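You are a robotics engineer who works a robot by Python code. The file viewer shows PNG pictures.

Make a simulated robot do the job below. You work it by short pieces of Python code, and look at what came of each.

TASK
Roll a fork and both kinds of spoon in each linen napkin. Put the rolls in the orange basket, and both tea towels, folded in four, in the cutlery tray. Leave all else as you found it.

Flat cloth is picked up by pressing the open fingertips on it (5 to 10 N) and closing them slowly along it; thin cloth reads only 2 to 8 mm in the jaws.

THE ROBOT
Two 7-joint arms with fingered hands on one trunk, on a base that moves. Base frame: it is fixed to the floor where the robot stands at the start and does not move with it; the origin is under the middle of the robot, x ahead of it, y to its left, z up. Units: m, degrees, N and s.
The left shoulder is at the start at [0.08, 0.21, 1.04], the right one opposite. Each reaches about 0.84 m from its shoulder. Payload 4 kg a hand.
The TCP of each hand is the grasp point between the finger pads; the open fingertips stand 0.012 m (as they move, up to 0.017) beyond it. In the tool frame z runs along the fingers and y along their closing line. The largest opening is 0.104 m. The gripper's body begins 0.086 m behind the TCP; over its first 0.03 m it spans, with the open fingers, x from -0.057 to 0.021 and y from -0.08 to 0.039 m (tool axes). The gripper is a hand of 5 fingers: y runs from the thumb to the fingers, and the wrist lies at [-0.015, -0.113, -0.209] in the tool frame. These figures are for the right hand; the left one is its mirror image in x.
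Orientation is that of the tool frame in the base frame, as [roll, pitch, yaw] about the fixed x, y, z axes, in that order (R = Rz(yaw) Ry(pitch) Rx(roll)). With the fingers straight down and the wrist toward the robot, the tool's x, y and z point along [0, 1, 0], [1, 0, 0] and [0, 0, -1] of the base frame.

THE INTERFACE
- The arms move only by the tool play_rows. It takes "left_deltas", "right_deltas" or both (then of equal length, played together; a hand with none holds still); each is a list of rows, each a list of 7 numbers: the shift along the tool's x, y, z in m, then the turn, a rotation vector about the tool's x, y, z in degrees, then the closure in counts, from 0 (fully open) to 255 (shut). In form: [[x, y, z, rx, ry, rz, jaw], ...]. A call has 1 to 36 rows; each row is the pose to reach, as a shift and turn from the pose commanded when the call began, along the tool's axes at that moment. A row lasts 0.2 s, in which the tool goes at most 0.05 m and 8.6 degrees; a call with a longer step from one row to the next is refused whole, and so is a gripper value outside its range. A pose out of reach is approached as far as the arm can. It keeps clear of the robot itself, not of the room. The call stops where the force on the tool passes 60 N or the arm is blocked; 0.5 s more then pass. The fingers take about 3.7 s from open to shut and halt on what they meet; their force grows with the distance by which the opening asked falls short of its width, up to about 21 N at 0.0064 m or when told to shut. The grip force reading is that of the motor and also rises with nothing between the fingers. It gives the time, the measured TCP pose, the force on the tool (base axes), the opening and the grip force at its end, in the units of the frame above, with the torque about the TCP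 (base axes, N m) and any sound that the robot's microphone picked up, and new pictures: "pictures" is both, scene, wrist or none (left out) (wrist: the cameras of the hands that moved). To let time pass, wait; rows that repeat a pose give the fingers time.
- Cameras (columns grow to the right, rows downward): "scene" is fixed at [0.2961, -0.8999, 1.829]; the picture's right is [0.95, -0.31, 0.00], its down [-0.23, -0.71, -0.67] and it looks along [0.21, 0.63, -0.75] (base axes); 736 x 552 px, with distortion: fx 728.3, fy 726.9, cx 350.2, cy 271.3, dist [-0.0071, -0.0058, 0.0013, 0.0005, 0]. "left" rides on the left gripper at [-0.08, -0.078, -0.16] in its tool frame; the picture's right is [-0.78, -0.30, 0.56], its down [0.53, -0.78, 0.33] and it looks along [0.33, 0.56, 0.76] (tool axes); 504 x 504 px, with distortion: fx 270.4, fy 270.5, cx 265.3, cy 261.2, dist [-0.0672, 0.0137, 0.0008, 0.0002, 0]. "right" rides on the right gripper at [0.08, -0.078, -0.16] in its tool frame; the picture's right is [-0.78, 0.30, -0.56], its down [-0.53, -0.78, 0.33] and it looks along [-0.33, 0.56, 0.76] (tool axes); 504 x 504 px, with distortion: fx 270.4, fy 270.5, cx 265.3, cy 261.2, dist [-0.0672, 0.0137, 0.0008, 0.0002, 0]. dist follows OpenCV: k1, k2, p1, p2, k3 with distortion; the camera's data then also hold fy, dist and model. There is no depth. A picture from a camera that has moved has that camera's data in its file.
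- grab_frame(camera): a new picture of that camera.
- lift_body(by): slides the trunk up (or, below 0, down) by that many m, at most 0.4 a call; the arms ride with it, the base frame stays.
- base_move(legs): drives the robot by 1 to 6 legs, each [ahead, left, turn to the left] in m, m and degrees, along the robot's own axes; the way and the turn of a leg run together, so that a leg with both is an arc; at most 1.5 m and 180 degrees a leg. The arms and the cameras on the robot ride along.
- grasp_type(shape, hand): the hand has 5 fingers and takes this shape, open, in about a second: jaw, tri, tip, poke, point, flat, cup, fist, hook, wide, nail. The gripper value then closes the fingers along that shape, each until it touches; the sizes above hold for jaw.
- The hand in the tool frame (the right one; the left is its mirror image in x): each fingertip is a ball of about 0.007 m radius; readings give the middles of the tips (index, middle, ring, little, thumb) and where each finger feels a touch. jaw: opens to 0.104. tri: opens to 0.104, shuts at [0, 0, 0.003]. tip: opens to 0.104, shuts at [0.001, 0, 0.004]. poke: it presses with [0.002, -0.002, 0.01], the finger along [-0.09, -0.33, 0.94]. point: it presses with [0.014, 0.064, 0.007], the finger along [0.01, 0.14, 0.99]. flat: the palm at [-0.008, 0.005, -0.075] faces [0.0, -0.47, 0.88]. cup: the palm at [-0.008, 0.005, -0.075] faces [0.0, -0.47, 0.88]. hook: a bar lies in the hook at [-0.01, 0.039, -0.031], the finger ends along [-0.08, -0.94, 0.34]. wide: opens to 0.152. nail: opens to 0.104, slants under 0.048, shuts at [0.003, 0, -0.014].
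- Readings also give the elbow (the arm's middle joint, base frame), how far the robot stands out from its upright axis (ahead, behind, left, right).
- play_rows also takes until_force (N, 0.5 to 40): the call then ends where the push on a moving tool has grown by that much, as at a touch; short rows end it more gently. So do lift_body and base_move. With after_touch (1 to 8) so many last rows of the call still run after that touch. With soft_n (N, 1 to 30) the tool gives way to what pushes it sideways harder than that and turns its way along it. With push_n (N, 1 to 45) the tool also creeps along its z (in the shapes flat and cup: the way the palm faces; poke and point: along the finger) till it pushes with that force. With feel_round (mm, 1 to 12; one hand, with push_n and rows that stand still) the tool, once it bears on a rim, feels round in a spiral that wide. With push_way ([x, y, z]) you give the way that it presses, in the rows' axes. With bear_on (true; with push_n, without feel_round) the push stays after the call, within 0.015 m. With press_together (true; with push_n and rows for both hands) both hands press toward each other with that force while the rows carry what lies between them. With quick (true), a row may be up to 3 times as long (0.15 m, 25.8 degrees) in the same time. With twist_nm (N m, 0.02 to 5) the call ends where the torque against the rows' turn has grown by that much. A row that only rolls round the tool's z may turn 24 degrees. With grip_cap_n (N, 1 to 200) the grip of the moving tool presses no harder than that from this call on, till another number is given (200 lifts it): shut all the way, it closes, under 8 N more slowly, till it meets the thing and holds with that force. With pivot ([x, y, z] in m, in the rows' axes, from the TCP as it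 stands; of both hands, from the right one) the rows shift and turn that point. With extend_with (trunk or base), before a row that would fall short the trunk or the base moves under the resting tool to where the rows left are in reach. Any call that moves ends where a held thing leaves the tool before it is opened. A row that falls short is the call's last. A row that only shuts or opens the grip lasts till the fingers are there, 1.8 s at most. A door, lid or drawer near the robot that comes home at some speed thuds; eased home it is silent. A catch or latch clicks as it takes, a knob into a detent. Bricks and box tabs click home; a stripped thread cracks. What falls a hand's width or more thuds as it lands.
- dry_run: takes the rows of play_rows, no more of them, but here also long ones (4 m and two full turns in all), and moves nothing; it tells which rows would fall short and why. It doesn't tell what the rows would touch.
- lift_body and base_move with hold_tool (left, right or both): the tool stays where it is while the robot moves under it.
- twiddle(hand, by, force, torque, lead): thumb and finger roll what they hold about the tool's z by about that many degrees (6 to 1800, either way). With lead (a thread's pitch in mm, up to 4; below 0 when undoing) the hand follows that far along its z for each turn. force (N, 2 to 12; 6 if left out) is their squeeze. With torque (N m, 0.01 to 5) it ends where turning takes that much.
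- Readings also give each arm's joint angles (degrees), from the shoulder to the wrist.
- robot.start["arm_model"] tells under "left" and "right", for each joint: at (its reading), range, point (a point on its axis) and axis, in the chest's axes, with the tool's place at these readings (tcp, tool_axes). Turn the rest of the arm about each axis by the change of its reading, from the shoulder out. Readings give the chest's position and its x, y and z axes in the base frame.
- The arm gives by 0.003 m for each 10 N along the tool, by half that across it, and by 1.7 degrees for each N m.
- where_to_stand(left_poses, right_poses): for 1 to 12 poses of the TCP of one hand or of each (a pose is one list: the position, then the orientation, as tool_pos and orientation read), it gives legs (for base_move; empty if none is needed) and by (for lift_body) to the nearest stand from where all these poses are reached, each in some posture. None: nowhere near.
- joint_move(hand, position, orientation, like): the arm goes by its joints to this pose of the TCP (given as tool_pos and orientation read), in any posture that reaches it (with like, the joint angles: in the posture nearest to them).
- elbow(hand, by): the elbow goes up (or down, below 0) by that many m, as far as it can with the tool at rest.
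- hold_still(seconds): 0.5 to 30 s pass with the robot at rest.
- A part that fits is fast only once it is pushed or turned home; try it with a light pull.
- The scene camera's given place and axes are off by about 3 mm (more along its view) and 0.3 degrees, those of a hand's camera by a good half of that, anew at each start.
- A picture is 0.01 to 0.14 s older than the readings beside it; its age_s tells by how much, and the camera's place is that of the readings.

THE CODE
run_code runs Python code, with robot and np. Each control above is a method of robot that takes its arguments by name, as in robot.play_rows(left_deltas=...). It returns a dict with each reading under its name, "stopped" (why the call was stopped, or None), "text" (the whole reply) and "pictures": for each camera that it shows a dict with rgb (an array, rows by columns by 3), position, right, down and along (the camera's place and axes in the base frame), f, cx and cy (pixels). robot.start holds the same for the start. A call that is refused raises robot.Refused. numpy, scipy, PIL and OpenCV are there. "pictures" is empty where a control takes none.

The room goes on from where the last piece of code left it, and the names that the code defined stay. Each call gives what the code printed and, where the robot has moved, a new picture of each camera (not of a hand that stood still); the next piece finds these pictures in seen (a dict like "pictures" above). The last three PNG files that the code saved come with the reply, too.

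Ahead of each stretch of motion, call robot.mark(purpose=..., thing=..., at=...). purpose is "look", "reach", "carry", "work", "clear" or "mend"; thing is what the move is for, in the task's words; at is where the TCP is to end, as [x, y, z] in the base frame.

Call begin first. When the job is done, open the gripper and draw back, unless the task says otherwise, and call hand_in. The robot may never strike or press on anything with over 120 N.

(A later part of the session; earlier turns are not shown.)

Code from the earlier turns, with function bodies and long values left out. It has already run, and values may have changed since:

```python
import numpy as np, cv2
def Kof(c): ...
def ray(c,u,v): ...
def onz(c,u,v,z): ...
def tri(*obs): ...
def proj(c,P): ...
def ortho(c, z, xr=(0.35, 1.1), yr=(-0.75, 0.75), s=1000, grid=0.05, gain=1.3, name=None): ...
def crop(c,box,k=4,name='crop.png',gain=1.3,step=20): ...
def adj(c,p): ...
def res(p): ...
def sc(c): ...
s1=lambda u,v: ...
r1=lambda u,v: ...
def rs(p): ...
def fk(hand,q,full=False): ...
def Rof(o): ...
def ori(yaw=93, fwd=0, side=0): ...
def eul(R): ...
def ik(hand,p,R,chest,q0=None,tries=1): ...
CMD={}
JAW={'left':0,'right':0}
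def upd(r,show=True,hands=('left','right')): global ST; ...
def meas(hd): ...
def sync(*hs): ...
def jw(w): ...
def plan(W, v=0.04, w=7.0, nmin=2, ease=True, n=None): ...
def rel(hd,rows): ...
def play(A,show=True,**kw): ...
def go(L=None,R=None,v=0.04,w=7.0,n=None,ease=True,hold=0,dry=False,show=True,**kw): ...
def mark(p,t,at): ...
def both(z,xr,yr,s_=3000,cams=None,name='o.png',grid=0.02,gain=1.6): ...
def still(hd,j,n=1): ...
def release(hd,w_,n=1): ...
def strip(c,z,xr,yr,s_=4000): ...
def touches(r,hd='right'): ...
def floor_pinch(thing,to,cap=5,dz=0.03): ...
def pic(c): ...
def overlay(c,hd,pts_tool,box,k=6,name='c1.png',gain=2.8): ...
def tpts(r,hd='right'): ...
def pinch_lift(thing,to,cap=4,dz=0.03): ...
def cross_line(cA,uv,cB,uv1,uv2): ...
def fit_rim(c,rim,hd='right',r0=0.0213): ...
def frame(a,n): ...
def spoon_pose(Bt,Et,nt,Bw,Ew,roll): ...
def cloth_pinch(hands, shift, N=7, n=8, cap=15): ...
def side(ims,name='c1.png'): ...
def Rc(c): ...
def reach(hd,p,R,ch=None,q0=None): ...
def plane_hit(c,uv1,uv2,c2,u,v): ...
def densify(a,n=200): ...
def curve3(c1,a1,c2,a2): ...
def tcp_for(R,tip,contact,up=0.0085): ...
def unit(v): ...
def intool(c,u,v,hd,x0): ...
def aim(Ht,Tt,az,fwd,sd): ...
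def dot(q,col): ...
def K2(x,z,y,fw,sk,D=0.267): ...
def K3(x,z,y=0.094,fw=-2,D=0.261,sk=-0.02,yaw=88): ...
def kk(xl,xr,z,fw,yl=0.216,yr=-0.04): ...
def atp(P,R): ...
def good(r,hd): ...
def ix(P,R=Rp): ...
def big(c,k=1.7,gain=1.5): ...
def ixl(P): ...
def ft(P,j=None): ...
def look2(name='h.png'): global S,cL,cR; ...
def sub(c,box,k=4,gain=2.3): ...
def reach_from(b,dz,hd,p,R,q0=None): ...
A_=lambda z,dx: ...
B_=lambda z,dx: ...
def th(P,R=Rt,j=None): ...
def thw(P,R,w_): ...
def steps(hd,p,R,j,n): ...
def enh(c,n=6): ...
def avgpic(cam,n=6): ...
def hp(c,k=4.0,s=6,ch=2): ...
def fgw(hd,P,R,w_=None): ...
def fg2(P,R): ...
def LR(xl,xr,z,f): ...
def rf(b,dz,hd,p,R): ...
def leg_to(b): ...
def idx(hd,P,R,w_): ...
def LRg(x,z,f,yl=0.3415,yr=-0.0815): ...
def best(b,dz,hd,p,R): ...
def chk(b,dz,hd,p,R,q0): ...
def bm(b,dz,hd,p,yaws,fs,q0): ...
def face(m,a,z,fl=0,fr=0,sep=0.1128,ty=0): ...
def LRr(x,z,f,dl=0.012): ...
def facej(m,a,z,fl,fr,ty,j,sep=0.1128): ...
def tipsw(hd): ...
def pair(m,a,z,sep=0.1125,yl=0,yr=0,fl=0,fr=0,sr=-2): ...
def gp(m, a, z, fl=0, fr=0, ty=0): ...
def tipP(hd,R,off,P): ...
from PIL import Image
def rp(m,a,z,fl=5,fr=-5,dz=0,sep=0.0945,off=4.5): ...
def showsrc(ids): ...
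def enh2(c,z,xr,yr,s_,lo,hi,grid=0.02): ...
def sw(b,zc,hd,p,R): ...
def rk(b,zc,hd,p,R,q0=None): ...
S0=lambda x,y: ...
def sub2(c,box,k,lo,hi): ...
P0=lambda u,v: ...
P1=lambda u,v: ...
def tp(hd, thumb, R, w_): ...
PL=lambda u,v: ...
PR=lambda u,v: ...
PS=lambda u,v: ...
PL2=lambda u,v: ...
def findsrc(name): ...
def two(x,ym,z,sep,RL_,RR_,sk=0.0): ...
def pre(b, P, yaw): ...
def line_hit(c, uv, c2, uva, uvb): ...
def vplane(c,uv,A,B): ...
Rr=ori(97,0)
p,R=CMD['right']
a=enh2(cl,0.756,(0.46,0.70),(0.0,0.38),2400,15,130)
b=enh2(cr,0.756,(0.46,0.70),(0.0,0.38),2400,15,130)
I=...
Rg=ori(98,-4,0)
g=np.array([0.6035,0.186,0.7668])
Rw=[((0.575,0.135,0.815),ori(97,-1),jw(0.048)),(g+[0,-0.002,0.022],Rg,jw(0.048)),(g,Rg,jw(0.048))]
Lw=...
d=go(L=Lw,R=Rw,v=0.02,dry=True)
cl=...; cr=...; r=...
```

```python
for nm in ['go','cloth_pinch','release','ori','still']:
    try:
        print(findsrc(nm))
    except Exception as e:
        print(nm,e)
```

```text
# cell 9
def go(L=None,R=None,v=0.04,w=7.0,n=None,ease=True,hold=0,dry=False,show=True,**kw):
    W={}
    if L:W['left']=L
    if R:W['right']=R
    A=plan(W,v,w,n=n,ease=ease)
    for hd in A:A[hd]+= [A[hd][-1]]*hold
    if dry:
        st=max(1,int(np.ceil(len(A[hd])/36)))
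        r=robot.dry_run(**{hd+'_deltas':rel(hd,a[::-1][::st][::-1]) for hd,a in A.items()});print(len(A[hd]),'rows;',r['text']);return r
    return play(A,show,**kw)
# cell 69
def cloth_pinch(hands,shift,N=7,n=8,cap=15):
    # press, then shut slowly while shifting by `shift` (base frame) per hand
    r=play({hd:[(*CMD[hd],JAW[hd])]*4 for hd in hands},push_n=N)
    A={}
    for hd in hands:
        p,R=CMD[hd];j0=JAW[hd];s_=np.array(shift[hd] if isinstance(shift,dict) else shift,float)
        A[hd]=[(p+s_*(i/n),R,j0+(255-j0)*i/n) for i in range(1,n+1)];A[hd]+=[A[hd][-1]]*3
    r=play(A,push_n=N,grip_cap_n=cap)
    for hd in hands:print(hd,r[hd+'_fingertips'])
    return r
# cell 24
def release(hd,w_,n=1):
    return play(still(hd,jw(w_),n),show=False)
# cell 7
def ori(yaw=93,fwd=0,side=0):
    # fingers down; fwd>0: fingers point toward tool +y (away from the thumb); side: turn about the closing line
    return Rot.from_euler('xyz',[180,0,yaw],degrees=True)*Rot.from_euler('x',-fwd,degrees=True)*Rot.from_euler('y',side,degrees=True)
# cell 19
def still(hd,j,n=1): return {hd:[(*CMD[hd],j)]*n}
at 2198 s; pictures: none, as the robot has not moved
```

```python
showsrc(list(range(437,456)))
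```

```text
## 437
mark('work','fork and spoons',[0.594,0.152,0.765])
p,R=CMD['right']
r=play({'right':[(p+[-0.003,0,0],R,jw(0.014))]*2},show=False,grip_cap_n=4)
r=go(R=[(p+[-0.003,0,0.022],R,jw(0.016)),((0.58,0.154,0.796),R,jw(0.05)),((0.591,0.152,0.790),R,jw(0.066)),((0.591,0.152,0.7652),R,jw(0.066))],v=0.01)
p,R=CMD['right']
r=play({'right':[(p+[0.003*i/7,0,0],R,jw(0.066-0.036*i/7)) for i in range(1,8)]+[(p+[0.003,0,0],R,jw(0.03))]},grip_cap_n=3)
look2()
side([big(cR,1.8,2.0),crop(S,(260,150,390,290),7,None,2.0,10)],'c1.png')
## 438
p,R=CMD['right']
r=play({'right':[(p+[0.002*i,0,0],R,jw(0.03-0.004*i)) for i in range(1,4)]},grip_cap_n=3)
p,R=CMD['right']
mark('clear','fork and spoons',[0.53,0.07,0.83])
r=play({'right':[(p,R,jw(0.034))]},grip_cap_n=15,show=False)
r=go(R=[(p+[0,0,0.04],R,jw(0.04)),((0.56,0.09,0.83),ori(98,0),jw(0.045)),((0.50,0.04,0.83),ori(100,0),jw(0.045))],v=0.03)
look2()
side([big(cR,1.8,2.0),crop(S,(240,140,450,290),4,None,2.0,10)],'c1.png')
## 439
for hd,yw,y in (('left',12,0.268),('right',172,0.04)):
    for x,z in ((0.495,0.765),(0.57,0.84),(0.64,0.775)):
        print(hd,x,z,reach(hd,[x,y,z],ori(yw,0)))
RL=ori(12,0);RR=ori(172,0)
r=go(L=[((0.50,0.31,0.83),ori(45,0),None),((0.489,0.269,0.80),RL,jw(0.045))],R=[((0.50,0.04,0.82),ori(136,0),None),((0.50,0.040,0.80),RR,jw(0.045))],dry=True)
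## 440
mark('reach','linen napkin',[0.50,0.04,0.766])
r=go(L=[((0.50,0.31,0.83),ori(45,0),None),((0.489,0.269,0.795),RL,jw(0.045))],R=[((0.50,0.04,0.82),ori(136,0),None),((0.50,0.040,0.795),RR,jw(0.045))])
look2()
side([big(cL,1.8,2.0),big(cR,1.8,2.0)],'c1.png')
## 441
r=go(L=[((0.491,0.275,0.766),RL,None)],R=[((0.501,0.042,0.766),RR,None)],v=0.02,show=False)
mark('work','linen napkin',[0.635,0.06,0.78])
r=cloth_pinch(['left','right'],{'left':RL.apply([0,0.019,0]),'right':RR.apply([0,0.019,0])},N=10,n=11,cap=16)
pL,_=CMD['left'];pR,_=CMD['right']
r=go(L=[(pL+[0.003,0,0.025],RL,255)],R=[(pR+[0.003,0,0.025],RR,255)],v=0.01);sync()
look2()
side([big(cL,1.8,2.0),big(cR,1.8,2.0)],'c1.png')
crop(S,(220,130,450,310),5,'a.png',2.0,10)
## 442
RL=ori(92,0);RR=ori(96,0)
mark('mend','linen napkin',[0.522,0.045,0.766])
r=go(L=[((0.50,0.268,0.80),ori(50,0),jw(0.03)),((0.509,0.275,0.795),RL,jw(0.045))],R=[((0.515,0.052,0.80),ori(135,0),jw(0.03)),((0.522,0.045,0.795),RR,jw(0.045))])
look2()
side([big(cL,1.8,2.0),big(cR,1.8,2.0)],'c1.png')
## 443
RL=ori(96,0);RR=ori(92,0)
r=go(L=[((0.509,0.270,0.766),RL,None)],R=[((0.5215,0.048,0.766),RR,None)],v=0.02,show=False)
mark('work','linen napkin',[0.60,0.05,0.79])
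r=cloth_pinch(['left','right'],{'left':RL.apply([0,0.0225,0]),'right':RR.apply([0,0.0225,0])},N=10,n=11,cap=16)
look2()
side([big(cL,1.8,2.0),big(cR,1.8,2.0)],'c1.png')
crop(S,(220,130,450,310),5,'a.png',2.0,10)
## 444

## 445
mark('mend','linen napkin',[0.495,0.275,0.766])
RL=ori(96,3)
p,R=CMD['left']
r=go(L=[(p+[0,0,0.012],R,255)],v=0.01,show=False);sync('left')
pT=thw((0.4665,0.271,0.7615),RL,0.047);print(pT[0])
r=go(L=[((0.51,0.273,0.785),RL,jw(0.035)),(pT[0]+[0,0,0.012],RL,jw(0.047)),pT],v=0.008,show=False)
r=cloth_pinch(['left'],{'left':RL.apply([0,0.0235,0])},N=10,n=11,cap=16)
look2()
side([big(cL,1.8,2.0),big(cR,1.8,2.0)],'c1.png')
## 446
mark('work','linen napkin',[0.60,0.05,0.795])
sync()
pL,RL=CMD['left'];pR,RR=CMD['right']
r=go(L=[(pL+[0.004,-0.001,0.012],RL,255),((0.545,0.274,0.792),ori(92,3),255),((0.568,0.273,0.798),ori(88,3),255)],R=[(pR+[0.002,0.001,0.012],RR,255),((0.556,0.050,0.790),ori(93,2),255),((0.574,0.051,0.798),ori(94,3),255)],v=0.009);sync()
look2()
side([big(cL,1.8,2.0),big(cR,1.8,2.0)],'c1.png')
crop(S,(220,130,450,310),5,'a.png',2.0,10)
## 447
r=go(L=[((0.590,0.273,0.797),ori(86,3),255),((0.610,0.272,0.791),ori(85,3),255)],R=[((0.593,0.051,0.799),ori(94,3),255),((0.611,0.051,0.796),ori(95,3),255)],v=0.007);sync()
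look2()
side([big(cL,1.8,2.0),big(cR,1.8,2.0)],'c1.png')
crop(S,(220,130,450,310),5,'a.png',2.0,10)
## 448
for z in (0.765,0.775,0.785):print(onz(cR,185,257,z).round(3),onz(cL,485,150,z).round(3))
## 449
RL=ori(85,3);RR=ori(95,3)
r=go(L=[((0.620,0.272,0.775),RL,255)],R=[((0.624,0.051,0.783),RR,255)],v=0.006);sync()
mark('clear','linen napkin',[0.60,0.05,0.83])
pL,_=CMD['left'];pR,_=CMD['right']
r=play({'left':[(pL+[0.003*i,0,0],RL,jw(0.008*i)) for i in range(1,5)],'right':[(pR+[0.003*i,0,0],RR,jw(0.008*i)) for i in range(1,5)]},show=False)
pL,_=CMD['left'];pR,_=CMD['right']
r=go(L=[(pL+[0,0,0.03],RL,jw(0.04)),((0.60,0.27,0.835),ori(80,3),jw(0.05))],R=[(pR+[0,0,0.03],RR,jw(0.04)),((0.60,0.055,0.835),ori(100,3),jw(0.05))],v=0.015)
look2()
side([big(cL,1.8,2.0),big(cR,1.8,2.0)],'c1.png')
crop(S,(220,130,450,310),5,'a.png',2.0,10)
## 450
RL=ori(78,0,0);RR=ori(102,0,0)
for s_ in (12,-12):
    print(s_,ori(78,0,s_).apply([0,0,-0.16]).round(3))
RL=ori(78,0,12) if ori(78,0,12).apply([0,0,-1])[1]>0 else ori(78,0,-12)
RR=ori(102,0,12) if ori(102,0,12).apply([0,0,-1])[1]<0 else ori(102,0,-12)
pL=np.array([0.590,0.228,0.789]);pR=np.array([0.590,0.098,0.800])
mark('work','linen napkin',[0.652,0.098,0.768])
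r=go(L=[(pL+[0,0.005,0.015],RL,jw(0.016)),(pL,RL,jw(0.006))],R=[(pR+[0,-0.005,0.015],RR,jw(0.016)),(pR,RR,jw(0.006))],v=0.012,dry=True)
## 451
r=go(L=[(pL+[0,0.005,0.015],RL,jw(0.016)),(pL,RL,jw(0.006))],R=[(pR+[0,-0.005,0.015],RR,jw(0.016)),(pR,RR,jw(0.006))],v=0.012)
cL0,cR0=cL,cR
look2()
side([crop(cL,(180,180,504,440),3,None,2.4,20),crop(cR,(40,160,364,420),3,None,2.4,20)],'c1.png')
crop(S,(280,150,400,290),7,'a.png',2.2,10)
## 452
r=go(L=[((0.581,0.226,0.786),RL,None),((0.582,0.226,0.779),RL,None),((0.600,0.226,0.779),RL,None)],R=[((0.581,0.100,0.797),RR,None),((0.582,0.100,0.790),RR,None),((0.600,0.100,0.790),RR,None)],v=0.005)
look2()
side([crop(cL,(180,180,504,440),3,None,2.4,20),crop(cR,(40,160,364,420),3,None,2.4,20)],'c1.png')
## 453
r=go(L=[((0.600,0.226,0.7735),RL,None),((0.618,0.226,0.7735),RL,None),((0.632,0.226,0.7725),RL,None)],R=[((0.600,0.100,0.789),RR,None),((0.618,0.100,0.789),RR,None),((0.632,0.100,0.788),RR,None)],v=0.005)
look2()
side([crop(cL,(180,180,504,440),3,None,2.4,20),crop(cR,(40,160,364,420),3,None,2.4,20)],'c1.png')
## 454
mark('reach','linen napkin',[0.75,0.06,0.766])
pL,_=CMD['left'];pR,_=CMD['right']
RL2=ori(82,3);RR2=ori(98,3)
r=go(L=[(pL+[0,0,0.025],RL,None),((0.68,0.255,0.825),ori(80,3,-5),jw(0.03)),((0.715,0.268,0.815),RL2,jw(0.045))],R=[(pR+[0,0,0.025],RR,None),((0.69,0.075,0.83),ori(100,3,5),jw(0.03)),((0.735,0.062,0.815),RR2,jw(0.045))],v=0.02)
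look2()
side([big(cL,1.8,2.0),big(cR,1.8,2.0)],'c1.png')
crop(S,(260,130,470,310),5,'a.png',2.0,10)
## 455
RL=ori(90,0.5);RR=ori(94,0.5)
pL=np.array([0.7695,0.268,0.766])-RL.apply([0,0.0295,0]);pR=np.array([0.781,0.060,0.766])-RR.apply([0,0.0295,0])
RL=ori(85,0.5);RR=ori(96,0.5)
pL=np.array([0.7695,0.268,0.766])-RL.apply([0,0.0295,0]);pR=np.array([0.781,0.060,0.766])-RR.apply([0,0.0295,0])
r=go(L=[(pL+[-0.003,0,0.015],RL,None),(pL,RL,None)],R=[(pR+[-0.003,0,0.015],RR,None),(pR,RR,None)],v=0.015)
mark('work','linen napkin',[0.585,0.06,0.775])
r=cloth_pinch(['left','right'],{'left':RL.apply([0,-0.0225,0]),'right':RR.apply([0,-0.0225,0])},N=10,n=11,cap=16)
look2()
side([big(cL,1.8,2.0),big(cR,1.8,2.0)],'c1.png')
at 2198 s; pictures: none, as the robot has not moved
```

```python
showsrc(list(range(456,472)))
```

```text
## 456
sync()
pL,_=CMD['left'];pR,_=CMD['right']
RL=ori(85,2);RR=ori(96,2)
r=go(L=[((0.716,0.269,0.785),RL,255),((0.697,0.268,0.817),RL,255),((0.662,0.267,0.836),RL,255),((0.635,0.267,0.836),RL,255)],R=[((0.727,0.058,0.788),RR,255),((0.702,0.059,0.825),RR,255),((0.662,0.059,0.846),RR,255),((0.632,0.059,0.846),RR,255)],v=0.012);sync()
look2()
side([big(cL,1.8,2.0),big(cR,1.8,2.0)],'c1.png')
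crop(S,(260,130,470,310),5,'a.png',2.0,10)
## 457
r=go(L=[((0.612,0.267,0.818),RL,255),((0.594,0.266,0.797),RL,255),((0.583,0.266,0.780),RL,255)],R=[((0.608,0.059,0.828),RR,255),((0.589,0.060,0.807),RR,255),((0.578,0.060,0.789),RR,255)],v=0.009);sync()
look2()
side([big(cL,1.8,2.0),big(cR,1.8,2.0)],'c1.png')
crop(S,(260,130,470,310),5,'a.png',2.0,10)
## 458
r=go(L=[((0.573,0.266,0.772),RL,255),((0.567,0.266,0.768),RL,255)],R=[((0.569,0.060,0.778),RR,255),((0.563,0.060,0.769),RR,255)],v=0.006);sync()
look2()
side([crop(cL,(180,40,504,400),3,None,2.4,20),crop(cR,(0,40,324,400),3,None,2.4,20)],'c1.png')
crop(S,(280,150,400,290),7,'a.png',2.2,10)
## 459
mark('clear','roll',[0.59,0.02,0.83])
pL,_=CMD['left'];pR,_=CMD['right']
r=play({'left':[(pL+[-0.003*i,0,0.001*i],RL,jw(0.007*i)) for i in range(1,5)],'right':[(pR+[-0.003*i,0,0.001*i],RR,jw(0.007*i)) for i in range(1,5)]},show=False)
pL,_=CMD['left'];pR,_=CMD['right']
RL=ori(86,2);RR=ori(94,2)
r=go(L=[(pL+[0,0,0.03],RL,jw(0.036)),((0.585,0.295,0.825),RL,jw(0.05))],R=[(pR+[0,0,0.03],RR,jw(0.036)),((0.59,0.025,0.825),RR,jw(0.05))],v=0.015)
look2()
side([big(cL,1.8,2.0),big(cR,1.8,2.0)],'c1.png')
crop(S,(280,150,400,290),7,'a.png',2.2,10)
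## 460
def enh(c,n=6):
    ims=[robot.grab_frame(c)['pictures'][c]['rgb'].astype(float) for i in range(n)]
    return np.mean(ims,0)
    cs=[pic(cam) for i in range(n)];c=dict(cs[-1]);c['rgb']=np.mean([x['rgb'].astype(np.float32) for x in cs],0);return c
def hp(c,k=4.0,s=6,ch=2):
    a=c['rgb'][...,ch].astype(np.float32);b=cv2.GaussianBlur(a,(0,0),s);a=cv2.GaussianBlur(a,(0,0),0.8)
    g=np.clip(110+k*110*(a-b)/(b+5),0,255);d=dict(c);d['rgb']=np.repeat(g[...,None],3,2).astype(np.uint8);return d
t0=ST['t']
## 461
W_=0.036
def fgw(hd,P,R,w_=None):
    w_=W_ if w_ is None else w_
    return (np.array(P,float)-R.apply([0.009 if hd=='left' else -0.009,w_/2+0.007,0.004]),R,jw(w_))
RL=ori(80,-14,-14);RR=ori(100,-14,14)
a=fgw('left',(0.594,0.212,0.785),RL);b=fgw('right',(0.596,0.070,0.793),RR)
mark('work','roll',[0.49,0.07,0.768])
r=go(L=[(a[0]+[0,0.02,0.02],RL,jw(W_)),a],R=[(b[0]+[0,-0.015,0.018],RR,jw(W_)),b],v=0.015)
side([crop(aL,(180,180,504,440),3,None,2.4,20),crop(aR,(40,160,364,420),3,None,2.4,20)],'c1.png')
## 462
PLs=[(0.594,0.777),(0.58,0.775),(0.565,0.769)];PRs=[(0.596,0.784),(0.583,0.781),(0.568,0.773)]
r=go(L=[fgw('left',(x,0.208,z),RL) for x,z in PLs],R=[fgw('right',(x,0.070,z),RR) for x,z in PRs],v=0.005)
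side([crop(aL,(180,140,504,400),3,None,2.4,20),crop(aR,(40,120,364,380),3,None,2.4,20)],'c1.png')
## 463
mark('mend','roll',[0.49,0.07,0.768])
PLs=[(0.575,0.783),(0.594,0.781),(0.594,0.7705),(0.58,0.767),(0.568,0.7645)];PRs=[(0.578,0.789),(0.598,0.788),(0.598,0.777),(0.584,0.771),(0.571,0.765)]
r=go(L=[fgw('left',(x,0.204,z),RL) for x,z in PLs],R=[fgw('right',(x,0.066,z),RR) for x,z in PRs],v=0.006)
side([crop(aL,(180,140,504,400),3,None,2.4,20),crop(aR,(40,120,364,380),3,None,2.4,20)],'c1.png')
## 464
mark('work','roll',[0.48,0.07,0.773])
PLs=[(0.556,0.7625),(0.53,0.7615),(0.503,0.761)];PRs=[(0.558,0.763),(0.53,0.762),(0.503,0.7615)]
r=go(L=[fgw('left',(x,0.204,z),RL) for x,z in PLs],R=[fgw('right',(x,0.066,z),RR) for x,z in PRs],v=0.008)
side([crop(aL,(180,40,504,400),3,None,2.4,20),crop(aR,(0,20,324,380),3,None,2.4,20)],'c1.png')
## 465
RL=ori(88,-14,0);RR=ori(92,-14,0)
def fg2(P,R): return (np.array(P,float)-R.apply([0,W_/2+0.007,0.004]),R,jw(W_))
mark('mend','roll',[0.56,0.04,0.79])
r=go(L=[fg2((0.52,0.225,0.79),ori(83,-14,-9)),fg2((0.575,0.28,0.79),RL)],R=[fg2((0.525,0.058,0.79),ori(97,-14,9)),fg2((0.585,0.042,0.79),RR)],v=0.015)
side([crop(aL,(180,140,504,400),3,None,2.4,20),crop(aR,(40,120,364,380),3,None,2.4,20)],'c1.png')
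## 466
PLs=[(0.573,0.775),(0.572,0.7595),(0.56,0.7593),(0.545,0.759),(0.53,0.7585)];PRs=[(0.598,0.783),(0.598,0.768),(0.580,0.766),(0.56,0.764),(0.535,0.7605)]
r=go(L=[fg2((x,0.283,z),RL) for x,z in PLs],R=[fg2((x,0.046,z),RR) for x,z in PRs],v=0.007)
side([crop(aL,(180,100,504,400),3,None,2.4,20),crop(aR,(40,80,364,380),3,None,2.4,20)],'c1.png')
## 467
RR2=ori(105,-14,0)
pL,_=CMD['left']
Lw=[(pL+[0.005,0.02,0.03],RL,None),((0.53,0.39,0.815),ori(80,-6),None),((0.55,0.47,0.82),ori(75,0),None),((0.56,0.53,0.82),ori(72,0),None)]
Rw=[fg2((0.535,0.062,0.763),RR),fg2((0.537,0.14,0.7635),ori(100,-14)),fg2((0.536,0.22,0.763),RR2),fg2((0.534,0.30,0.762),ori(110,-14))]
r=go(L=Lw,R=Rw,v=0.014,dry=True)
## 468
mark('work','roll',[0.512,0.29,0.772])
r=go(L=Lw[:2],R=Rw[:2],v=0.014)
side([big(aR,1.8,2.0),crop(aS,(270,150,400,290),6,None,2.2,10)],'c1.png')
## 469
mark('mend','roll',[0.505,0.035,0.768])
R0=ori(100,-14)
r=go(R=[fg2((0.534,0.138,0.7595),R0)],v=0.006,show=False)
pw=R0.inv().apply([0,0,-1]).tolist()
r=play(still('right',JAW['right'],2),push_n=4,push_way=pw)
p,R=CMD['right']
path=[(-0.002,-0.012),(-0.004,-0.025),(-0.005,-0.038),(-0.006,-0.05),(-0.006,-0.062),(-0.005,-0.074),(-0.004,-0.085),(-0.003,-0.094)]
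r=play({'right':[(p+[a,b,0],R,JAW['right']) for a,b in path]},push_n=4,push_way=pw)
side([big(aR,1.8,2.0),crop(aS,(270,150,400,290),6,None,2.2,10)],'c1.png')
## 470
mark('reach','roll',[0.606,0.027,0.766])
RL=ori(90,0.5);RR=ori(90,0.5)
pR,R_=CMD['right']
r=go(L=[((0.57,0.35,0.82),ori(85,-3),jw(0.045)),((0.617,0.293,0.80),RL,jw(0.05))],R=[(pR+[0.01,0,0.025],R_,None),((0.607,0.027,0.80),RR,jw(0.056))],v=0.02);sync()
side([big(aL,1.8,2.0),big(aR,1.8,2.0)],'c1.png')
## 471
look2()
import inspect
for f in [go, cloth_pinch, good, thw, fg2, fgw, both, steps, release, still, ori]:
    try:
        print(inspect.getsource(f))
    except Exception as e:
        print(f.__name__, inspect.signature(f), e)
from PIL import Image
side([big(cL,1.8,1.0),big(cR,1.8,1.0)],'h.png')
at 2198 s; pictures: none, as the robot has not moved
```

```python
showsrc(list(range(472,490)))
```

```text
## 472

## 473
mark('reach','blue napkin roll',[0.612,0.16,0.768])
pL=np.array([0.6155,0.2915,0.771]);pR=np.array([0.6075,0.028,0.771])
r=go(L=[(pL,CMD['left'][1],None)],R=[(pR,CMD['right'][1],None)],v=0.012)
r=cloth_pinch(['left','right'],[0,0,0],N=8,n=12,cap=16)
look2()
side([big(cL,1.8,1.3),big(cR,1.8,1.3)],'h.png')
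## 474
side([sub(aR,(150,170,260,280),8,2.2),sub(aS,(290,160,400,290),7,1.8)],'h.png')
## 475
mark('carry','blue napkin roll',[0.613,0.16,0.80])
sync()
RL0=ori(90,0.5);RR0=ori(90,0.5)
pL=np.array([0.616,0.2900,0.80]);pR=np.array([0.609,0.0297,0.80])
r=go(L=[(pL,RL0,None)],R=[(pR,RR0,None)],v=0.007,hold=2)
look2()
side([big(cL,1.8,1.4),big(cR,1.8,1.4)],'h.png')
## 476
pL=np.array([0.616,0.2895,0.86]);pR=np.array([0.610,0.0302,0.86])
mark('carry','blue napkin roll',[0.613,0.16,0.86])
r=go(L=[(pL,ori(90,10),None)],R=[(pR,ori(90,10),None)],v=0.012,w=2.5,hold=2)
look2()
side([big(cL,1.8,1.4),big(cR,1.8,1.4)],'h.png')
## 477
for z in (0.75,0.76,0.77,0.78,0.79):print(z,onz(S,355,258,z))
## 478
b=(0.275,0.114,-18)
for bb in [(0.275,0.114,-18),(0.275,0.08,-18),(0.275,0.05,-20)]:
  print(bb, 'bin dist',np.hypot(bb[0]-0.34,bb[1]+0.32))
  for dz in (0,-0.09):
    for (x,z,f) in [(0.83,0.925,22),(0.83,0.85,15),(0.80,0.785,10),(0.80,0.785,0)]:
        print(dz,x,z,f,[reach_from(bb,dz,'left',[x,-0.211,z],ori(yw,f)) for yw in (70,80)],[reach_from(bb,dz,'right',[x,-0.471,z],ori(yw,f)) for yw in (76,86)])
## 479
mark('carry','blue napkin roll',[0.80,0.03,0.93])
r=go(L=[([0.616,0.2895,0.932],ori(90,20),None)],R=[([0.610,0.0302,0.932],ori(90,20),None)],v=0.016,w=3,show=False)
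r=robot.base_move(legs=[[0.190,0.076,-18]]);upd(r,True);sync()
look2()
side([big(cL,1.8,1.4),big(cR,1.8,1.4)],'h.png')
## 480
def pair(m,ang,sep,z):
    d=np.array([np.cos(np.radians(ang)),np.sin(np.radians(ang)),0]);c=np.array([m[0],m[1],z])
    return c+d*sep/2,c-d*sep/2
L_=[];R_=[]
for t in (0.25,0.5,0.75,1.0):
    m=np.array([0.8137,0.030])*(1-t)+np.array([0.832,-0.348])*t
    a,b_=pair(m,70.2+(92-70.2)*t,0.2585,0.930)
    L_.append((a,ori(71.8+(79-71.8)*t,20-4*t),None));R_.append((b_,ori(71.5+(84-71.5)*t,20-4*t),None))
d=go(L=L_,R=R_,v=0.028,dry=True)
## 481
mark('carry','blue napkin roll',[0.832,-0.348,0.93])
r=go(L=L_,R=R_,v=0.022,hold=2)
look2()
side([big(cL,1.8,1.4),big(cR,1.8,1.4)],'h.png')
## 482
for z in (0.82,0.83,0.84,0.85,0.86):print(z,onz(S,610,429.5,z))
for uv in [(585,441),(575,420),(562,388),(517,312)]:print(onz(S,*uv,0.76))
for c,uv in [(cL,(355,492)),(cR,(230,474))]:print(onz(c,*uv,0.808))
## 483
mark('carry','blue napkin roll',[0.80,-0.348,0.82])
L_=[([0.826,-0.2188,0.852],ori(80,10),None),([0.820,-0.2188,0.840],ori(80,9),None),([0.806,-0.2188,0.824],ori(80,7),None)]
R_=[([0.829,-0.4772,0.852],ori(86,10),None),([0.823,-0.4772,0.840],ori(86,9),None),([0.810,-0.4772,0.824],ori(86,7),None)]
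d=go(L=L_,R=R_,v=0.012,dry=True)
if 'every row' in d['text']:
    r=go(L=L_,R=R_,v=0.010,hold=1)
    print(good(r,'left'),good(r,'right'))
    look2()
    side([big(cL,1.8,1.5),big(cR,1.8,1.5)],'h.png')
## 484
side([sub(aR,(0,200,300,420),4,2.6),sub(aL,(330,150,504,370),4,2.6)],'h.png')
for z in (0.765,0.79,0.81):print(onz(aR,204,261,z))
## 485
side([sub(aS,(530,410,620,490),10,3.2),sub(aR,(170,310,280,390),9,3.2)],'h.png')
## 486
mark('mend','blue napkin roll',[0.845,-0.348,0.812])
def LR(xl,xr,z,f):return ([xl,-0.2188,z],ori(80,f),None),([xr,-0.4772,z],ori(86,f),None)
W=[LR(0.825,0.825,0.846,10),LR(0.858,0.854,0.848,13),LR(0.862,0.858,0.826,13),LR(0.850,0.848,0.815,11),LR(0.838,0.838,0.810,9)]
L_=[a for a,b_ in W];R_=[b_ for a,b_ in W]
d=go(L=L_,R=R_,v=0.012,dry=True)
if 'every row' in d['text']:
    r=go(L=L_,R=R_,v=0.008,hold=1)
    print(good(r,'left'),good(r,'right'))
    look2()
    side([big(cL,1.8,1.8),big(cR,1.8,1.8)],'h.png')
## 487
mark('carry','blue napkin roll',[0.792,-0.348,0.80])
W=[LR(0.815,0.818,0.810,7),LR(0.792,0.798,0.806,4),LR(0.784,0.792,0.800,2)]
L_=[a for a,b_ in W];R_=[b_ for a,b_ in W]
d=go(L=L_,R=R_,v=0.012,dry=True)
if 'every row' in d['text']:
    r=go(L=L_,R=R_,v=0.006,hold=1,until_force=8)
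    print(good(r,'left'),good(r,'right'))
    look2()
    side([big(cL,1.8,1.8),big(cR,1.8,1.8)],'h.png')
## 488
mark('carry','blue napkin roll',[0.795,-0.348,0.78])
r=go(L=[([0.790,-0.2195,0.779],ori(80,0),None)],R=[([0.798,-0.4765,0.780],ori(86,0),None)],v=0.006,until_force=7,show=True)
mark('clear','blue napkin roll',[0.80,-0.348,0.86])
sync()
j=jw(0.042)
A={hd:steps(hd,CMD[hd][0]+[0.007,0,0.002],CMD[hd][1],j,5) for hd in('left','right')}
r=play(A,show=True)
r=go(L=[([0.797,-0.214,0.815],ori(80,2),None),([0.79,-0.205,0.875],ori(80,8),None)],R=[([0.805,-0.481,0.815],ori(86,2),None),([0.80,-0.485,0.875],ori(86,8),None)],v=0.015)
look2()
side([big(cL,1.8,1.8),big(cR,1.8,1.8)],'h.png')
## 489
at 2198 s; pictures: none, as the robot has not moved
```

```python
print(findsrc('look2'));print(findsrc('sub2'));print(findsrc('enh2'));print(findsrc('avgpic'));print(findsrc('good'));print(findsrc('thw'))
aL=avgpic('left',4);aR=avgpic('right',4);aS=avgpic('scene',4)
side([big(aL,1.8,1.3),big(aR,1.8,1.3)],'h.png')
side([sub(aS,(240,110,480,300),5,1.3)],'a.png')
```

```text
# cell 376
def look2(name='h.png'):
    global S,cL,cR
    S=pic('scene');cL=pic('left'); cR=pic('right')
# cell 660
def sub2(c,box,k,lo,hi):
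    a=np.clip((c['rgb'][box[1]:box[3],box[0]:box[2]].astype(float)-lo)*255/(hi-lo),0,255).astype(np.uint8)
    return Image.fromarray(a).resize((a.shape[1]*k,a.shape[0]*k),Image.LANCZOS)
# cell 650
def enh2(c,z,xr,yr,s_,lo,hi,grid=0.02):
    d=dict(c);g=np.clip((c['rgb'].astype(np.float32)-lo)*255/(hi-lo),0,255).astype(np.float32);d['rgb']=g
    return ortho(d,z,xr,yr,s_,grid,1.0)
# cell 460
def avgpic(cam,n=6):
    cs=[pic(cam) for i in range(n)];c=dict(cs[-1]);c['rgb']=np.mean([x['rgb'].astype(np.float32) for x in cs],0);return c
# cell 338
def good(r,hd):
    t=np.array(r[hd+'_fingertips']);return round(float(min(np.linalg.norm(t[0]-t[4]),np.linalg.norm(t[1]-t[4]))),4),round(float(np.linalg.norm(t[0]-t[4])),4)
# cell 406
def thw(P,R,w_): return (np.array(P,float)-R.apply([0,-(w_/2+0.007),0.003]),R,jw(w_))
at 2201 s; pictures: h.png, a.png
```

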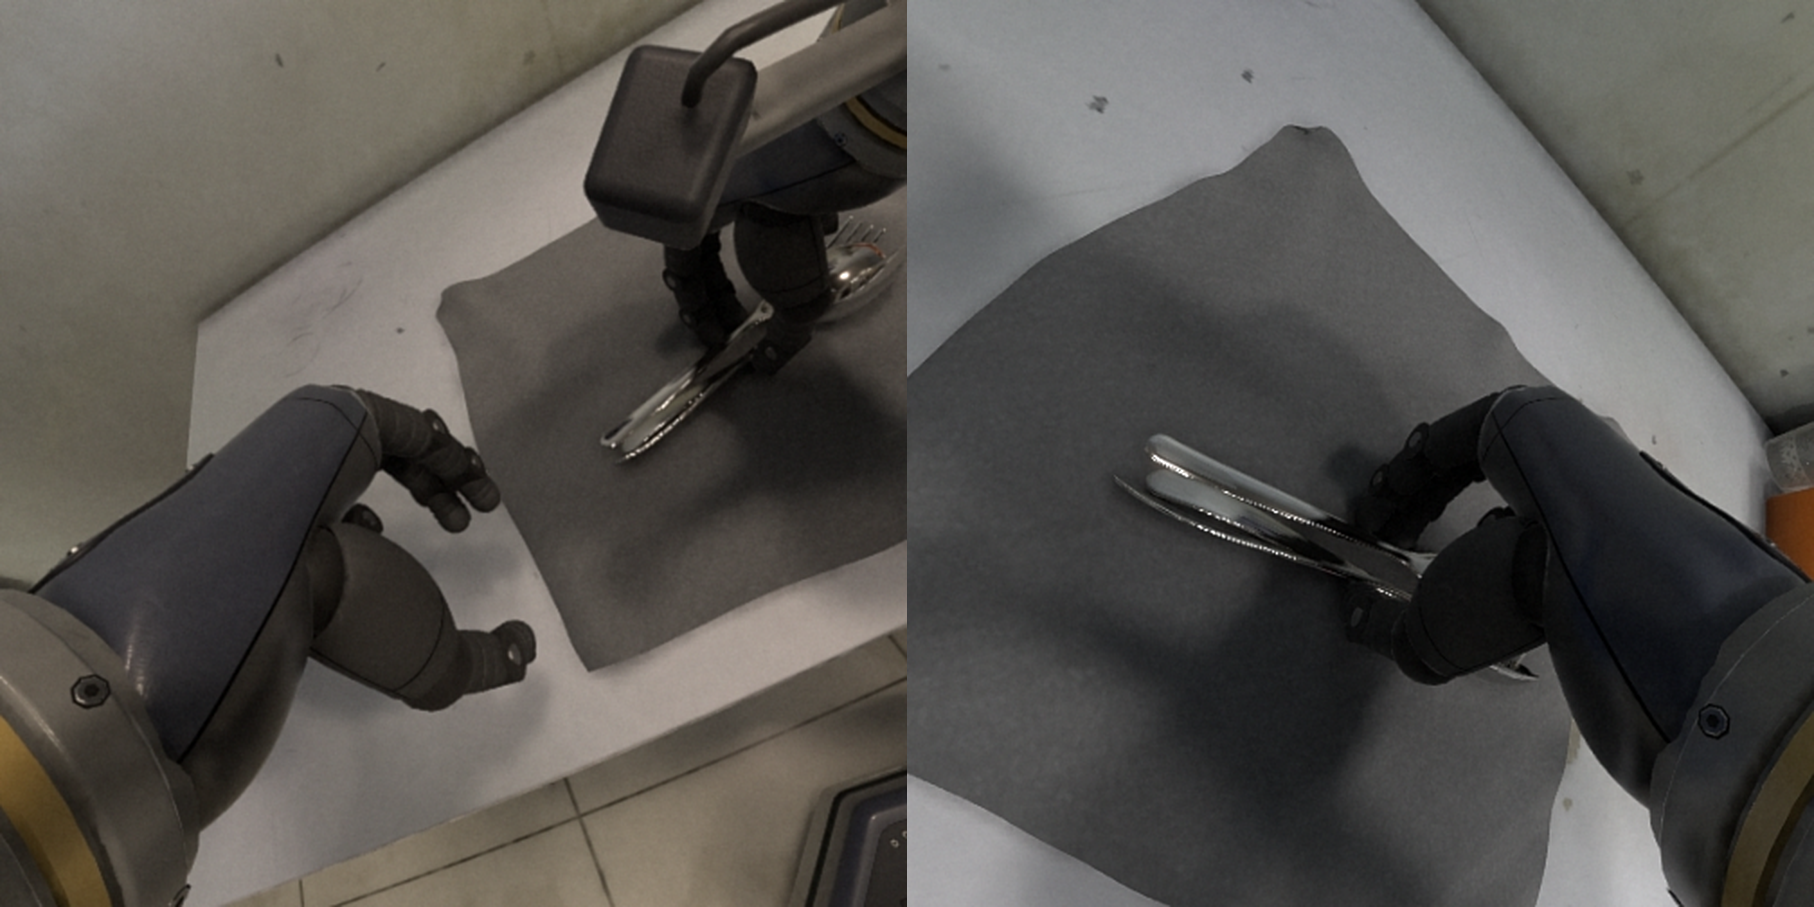

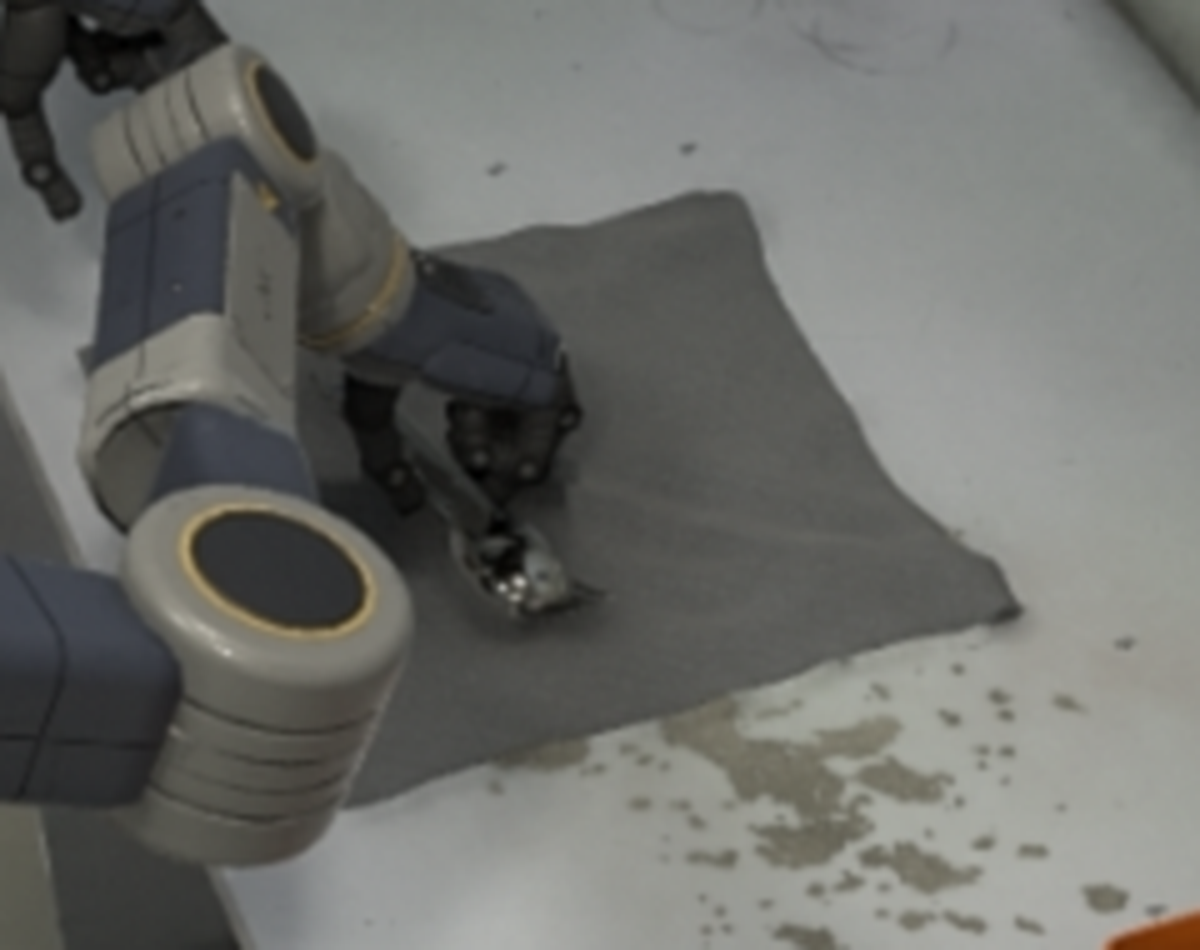

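```python
p,R=CMD['right']
mark('clear','fork and spoons',[0.545,0.075,0.82])
r=play({'right':[(p,R,jw(0.031)),(p,R,jw(0.036)),(p,R,jw(0.042))]},grip_cap_n=15,show=False)
r=go(R=[(p+[0,0,0.02],R,jw(0.045)),(p+[-0.003,-0.005,0.05],R,jw(0.045)),((0.545,0.075,0.82),ori(96,0),jw(0.045))],v=0.02)
aL=avgpic('left',4);aR=avgpic('right',4);aS=avgpic('scene',4)
side([big(aL,1.8,1.3),big(aR,1.8,1.3)],'h.png')
side([sub(aS,(240,110,480,300),5,1.3)],'a.png')
```

```text
t 2205.2 stopped: None
  right [0.5452, 0.0748, 0.8198] [179.9, 0.0, 96.1] F [-2.5, 0.1, -1.4] w 0.0449 gf 0.1 q [20.7, 68.9, -96.0, 103.5, 31.5, -82.3, 80.8] el [0.419, -0.253, 1.025]
  > right joints allow a turn about the tool's z of: [110.0, -220.0]
  > stops so far: 1, the hardest at 63 N
at 2205 s; pictures: scene, right, h.png, a.png
```

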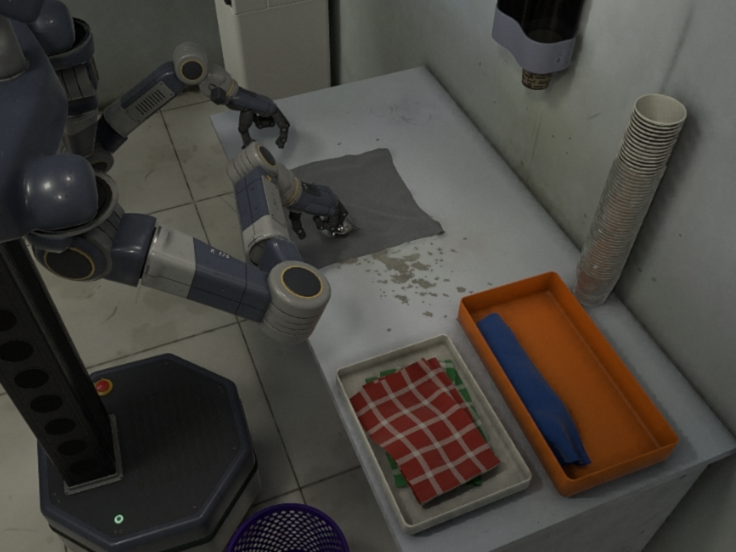

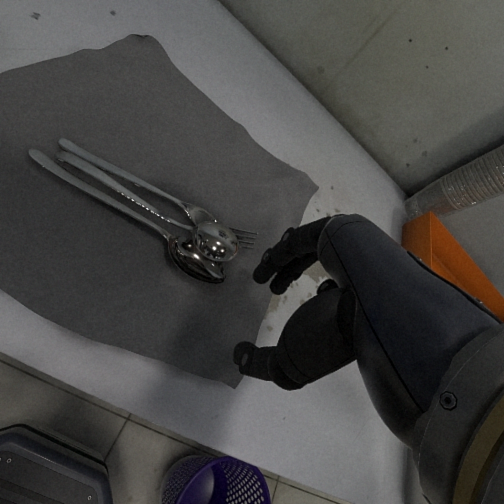

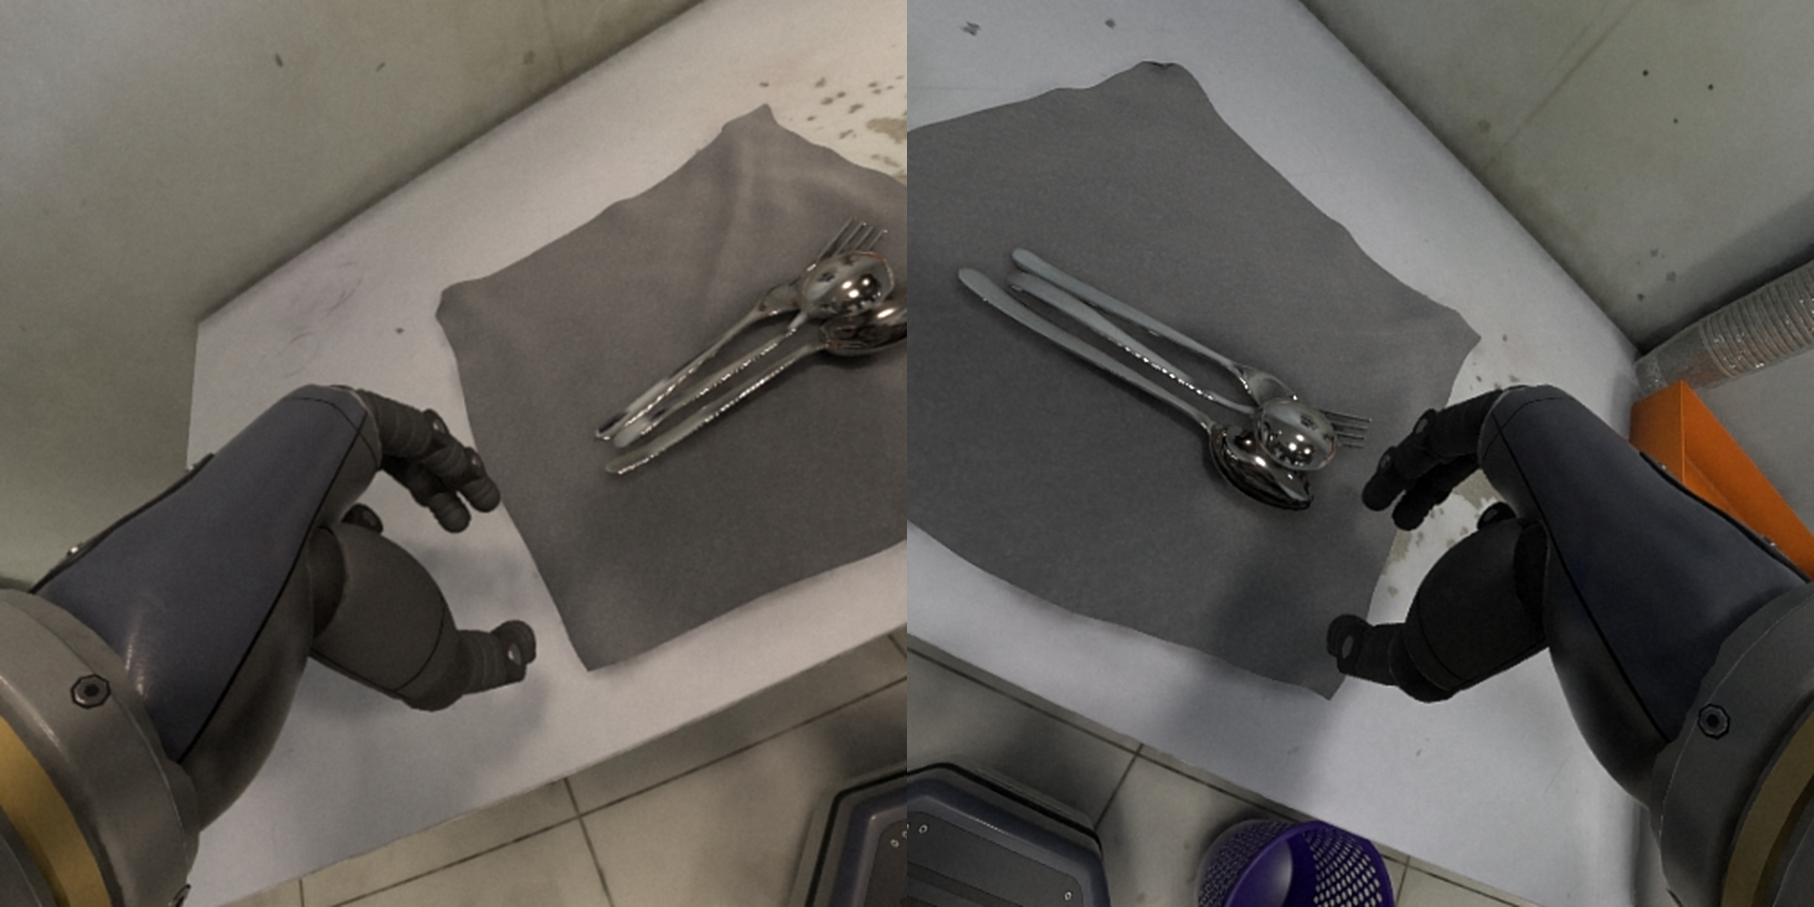

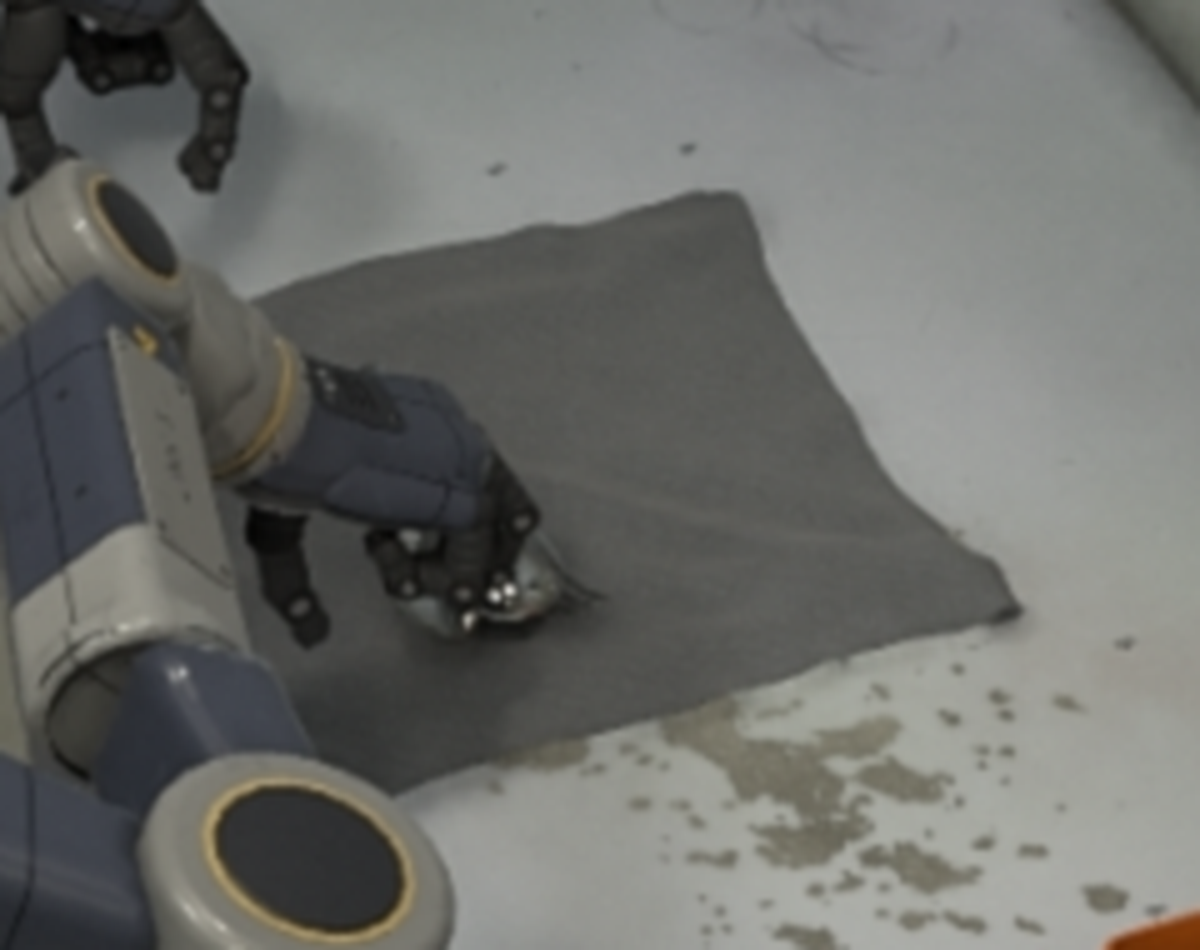

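```python
a=enh2(aR,0.757,(0.45,0.70),(0.02,0.37),2600,10,170);b=enh2(aL,0.757,(0.45,0.70),(0.02,0.37),2600,10,190)
side([a,b],'h.png')
side([sub2(aR,(140,180,290,300),6,10,200),sub2(aL,(400,100,504,220),6,10,220)],'a.png')
```

```text
at 2205 s; pictures: h.png, a.png
```

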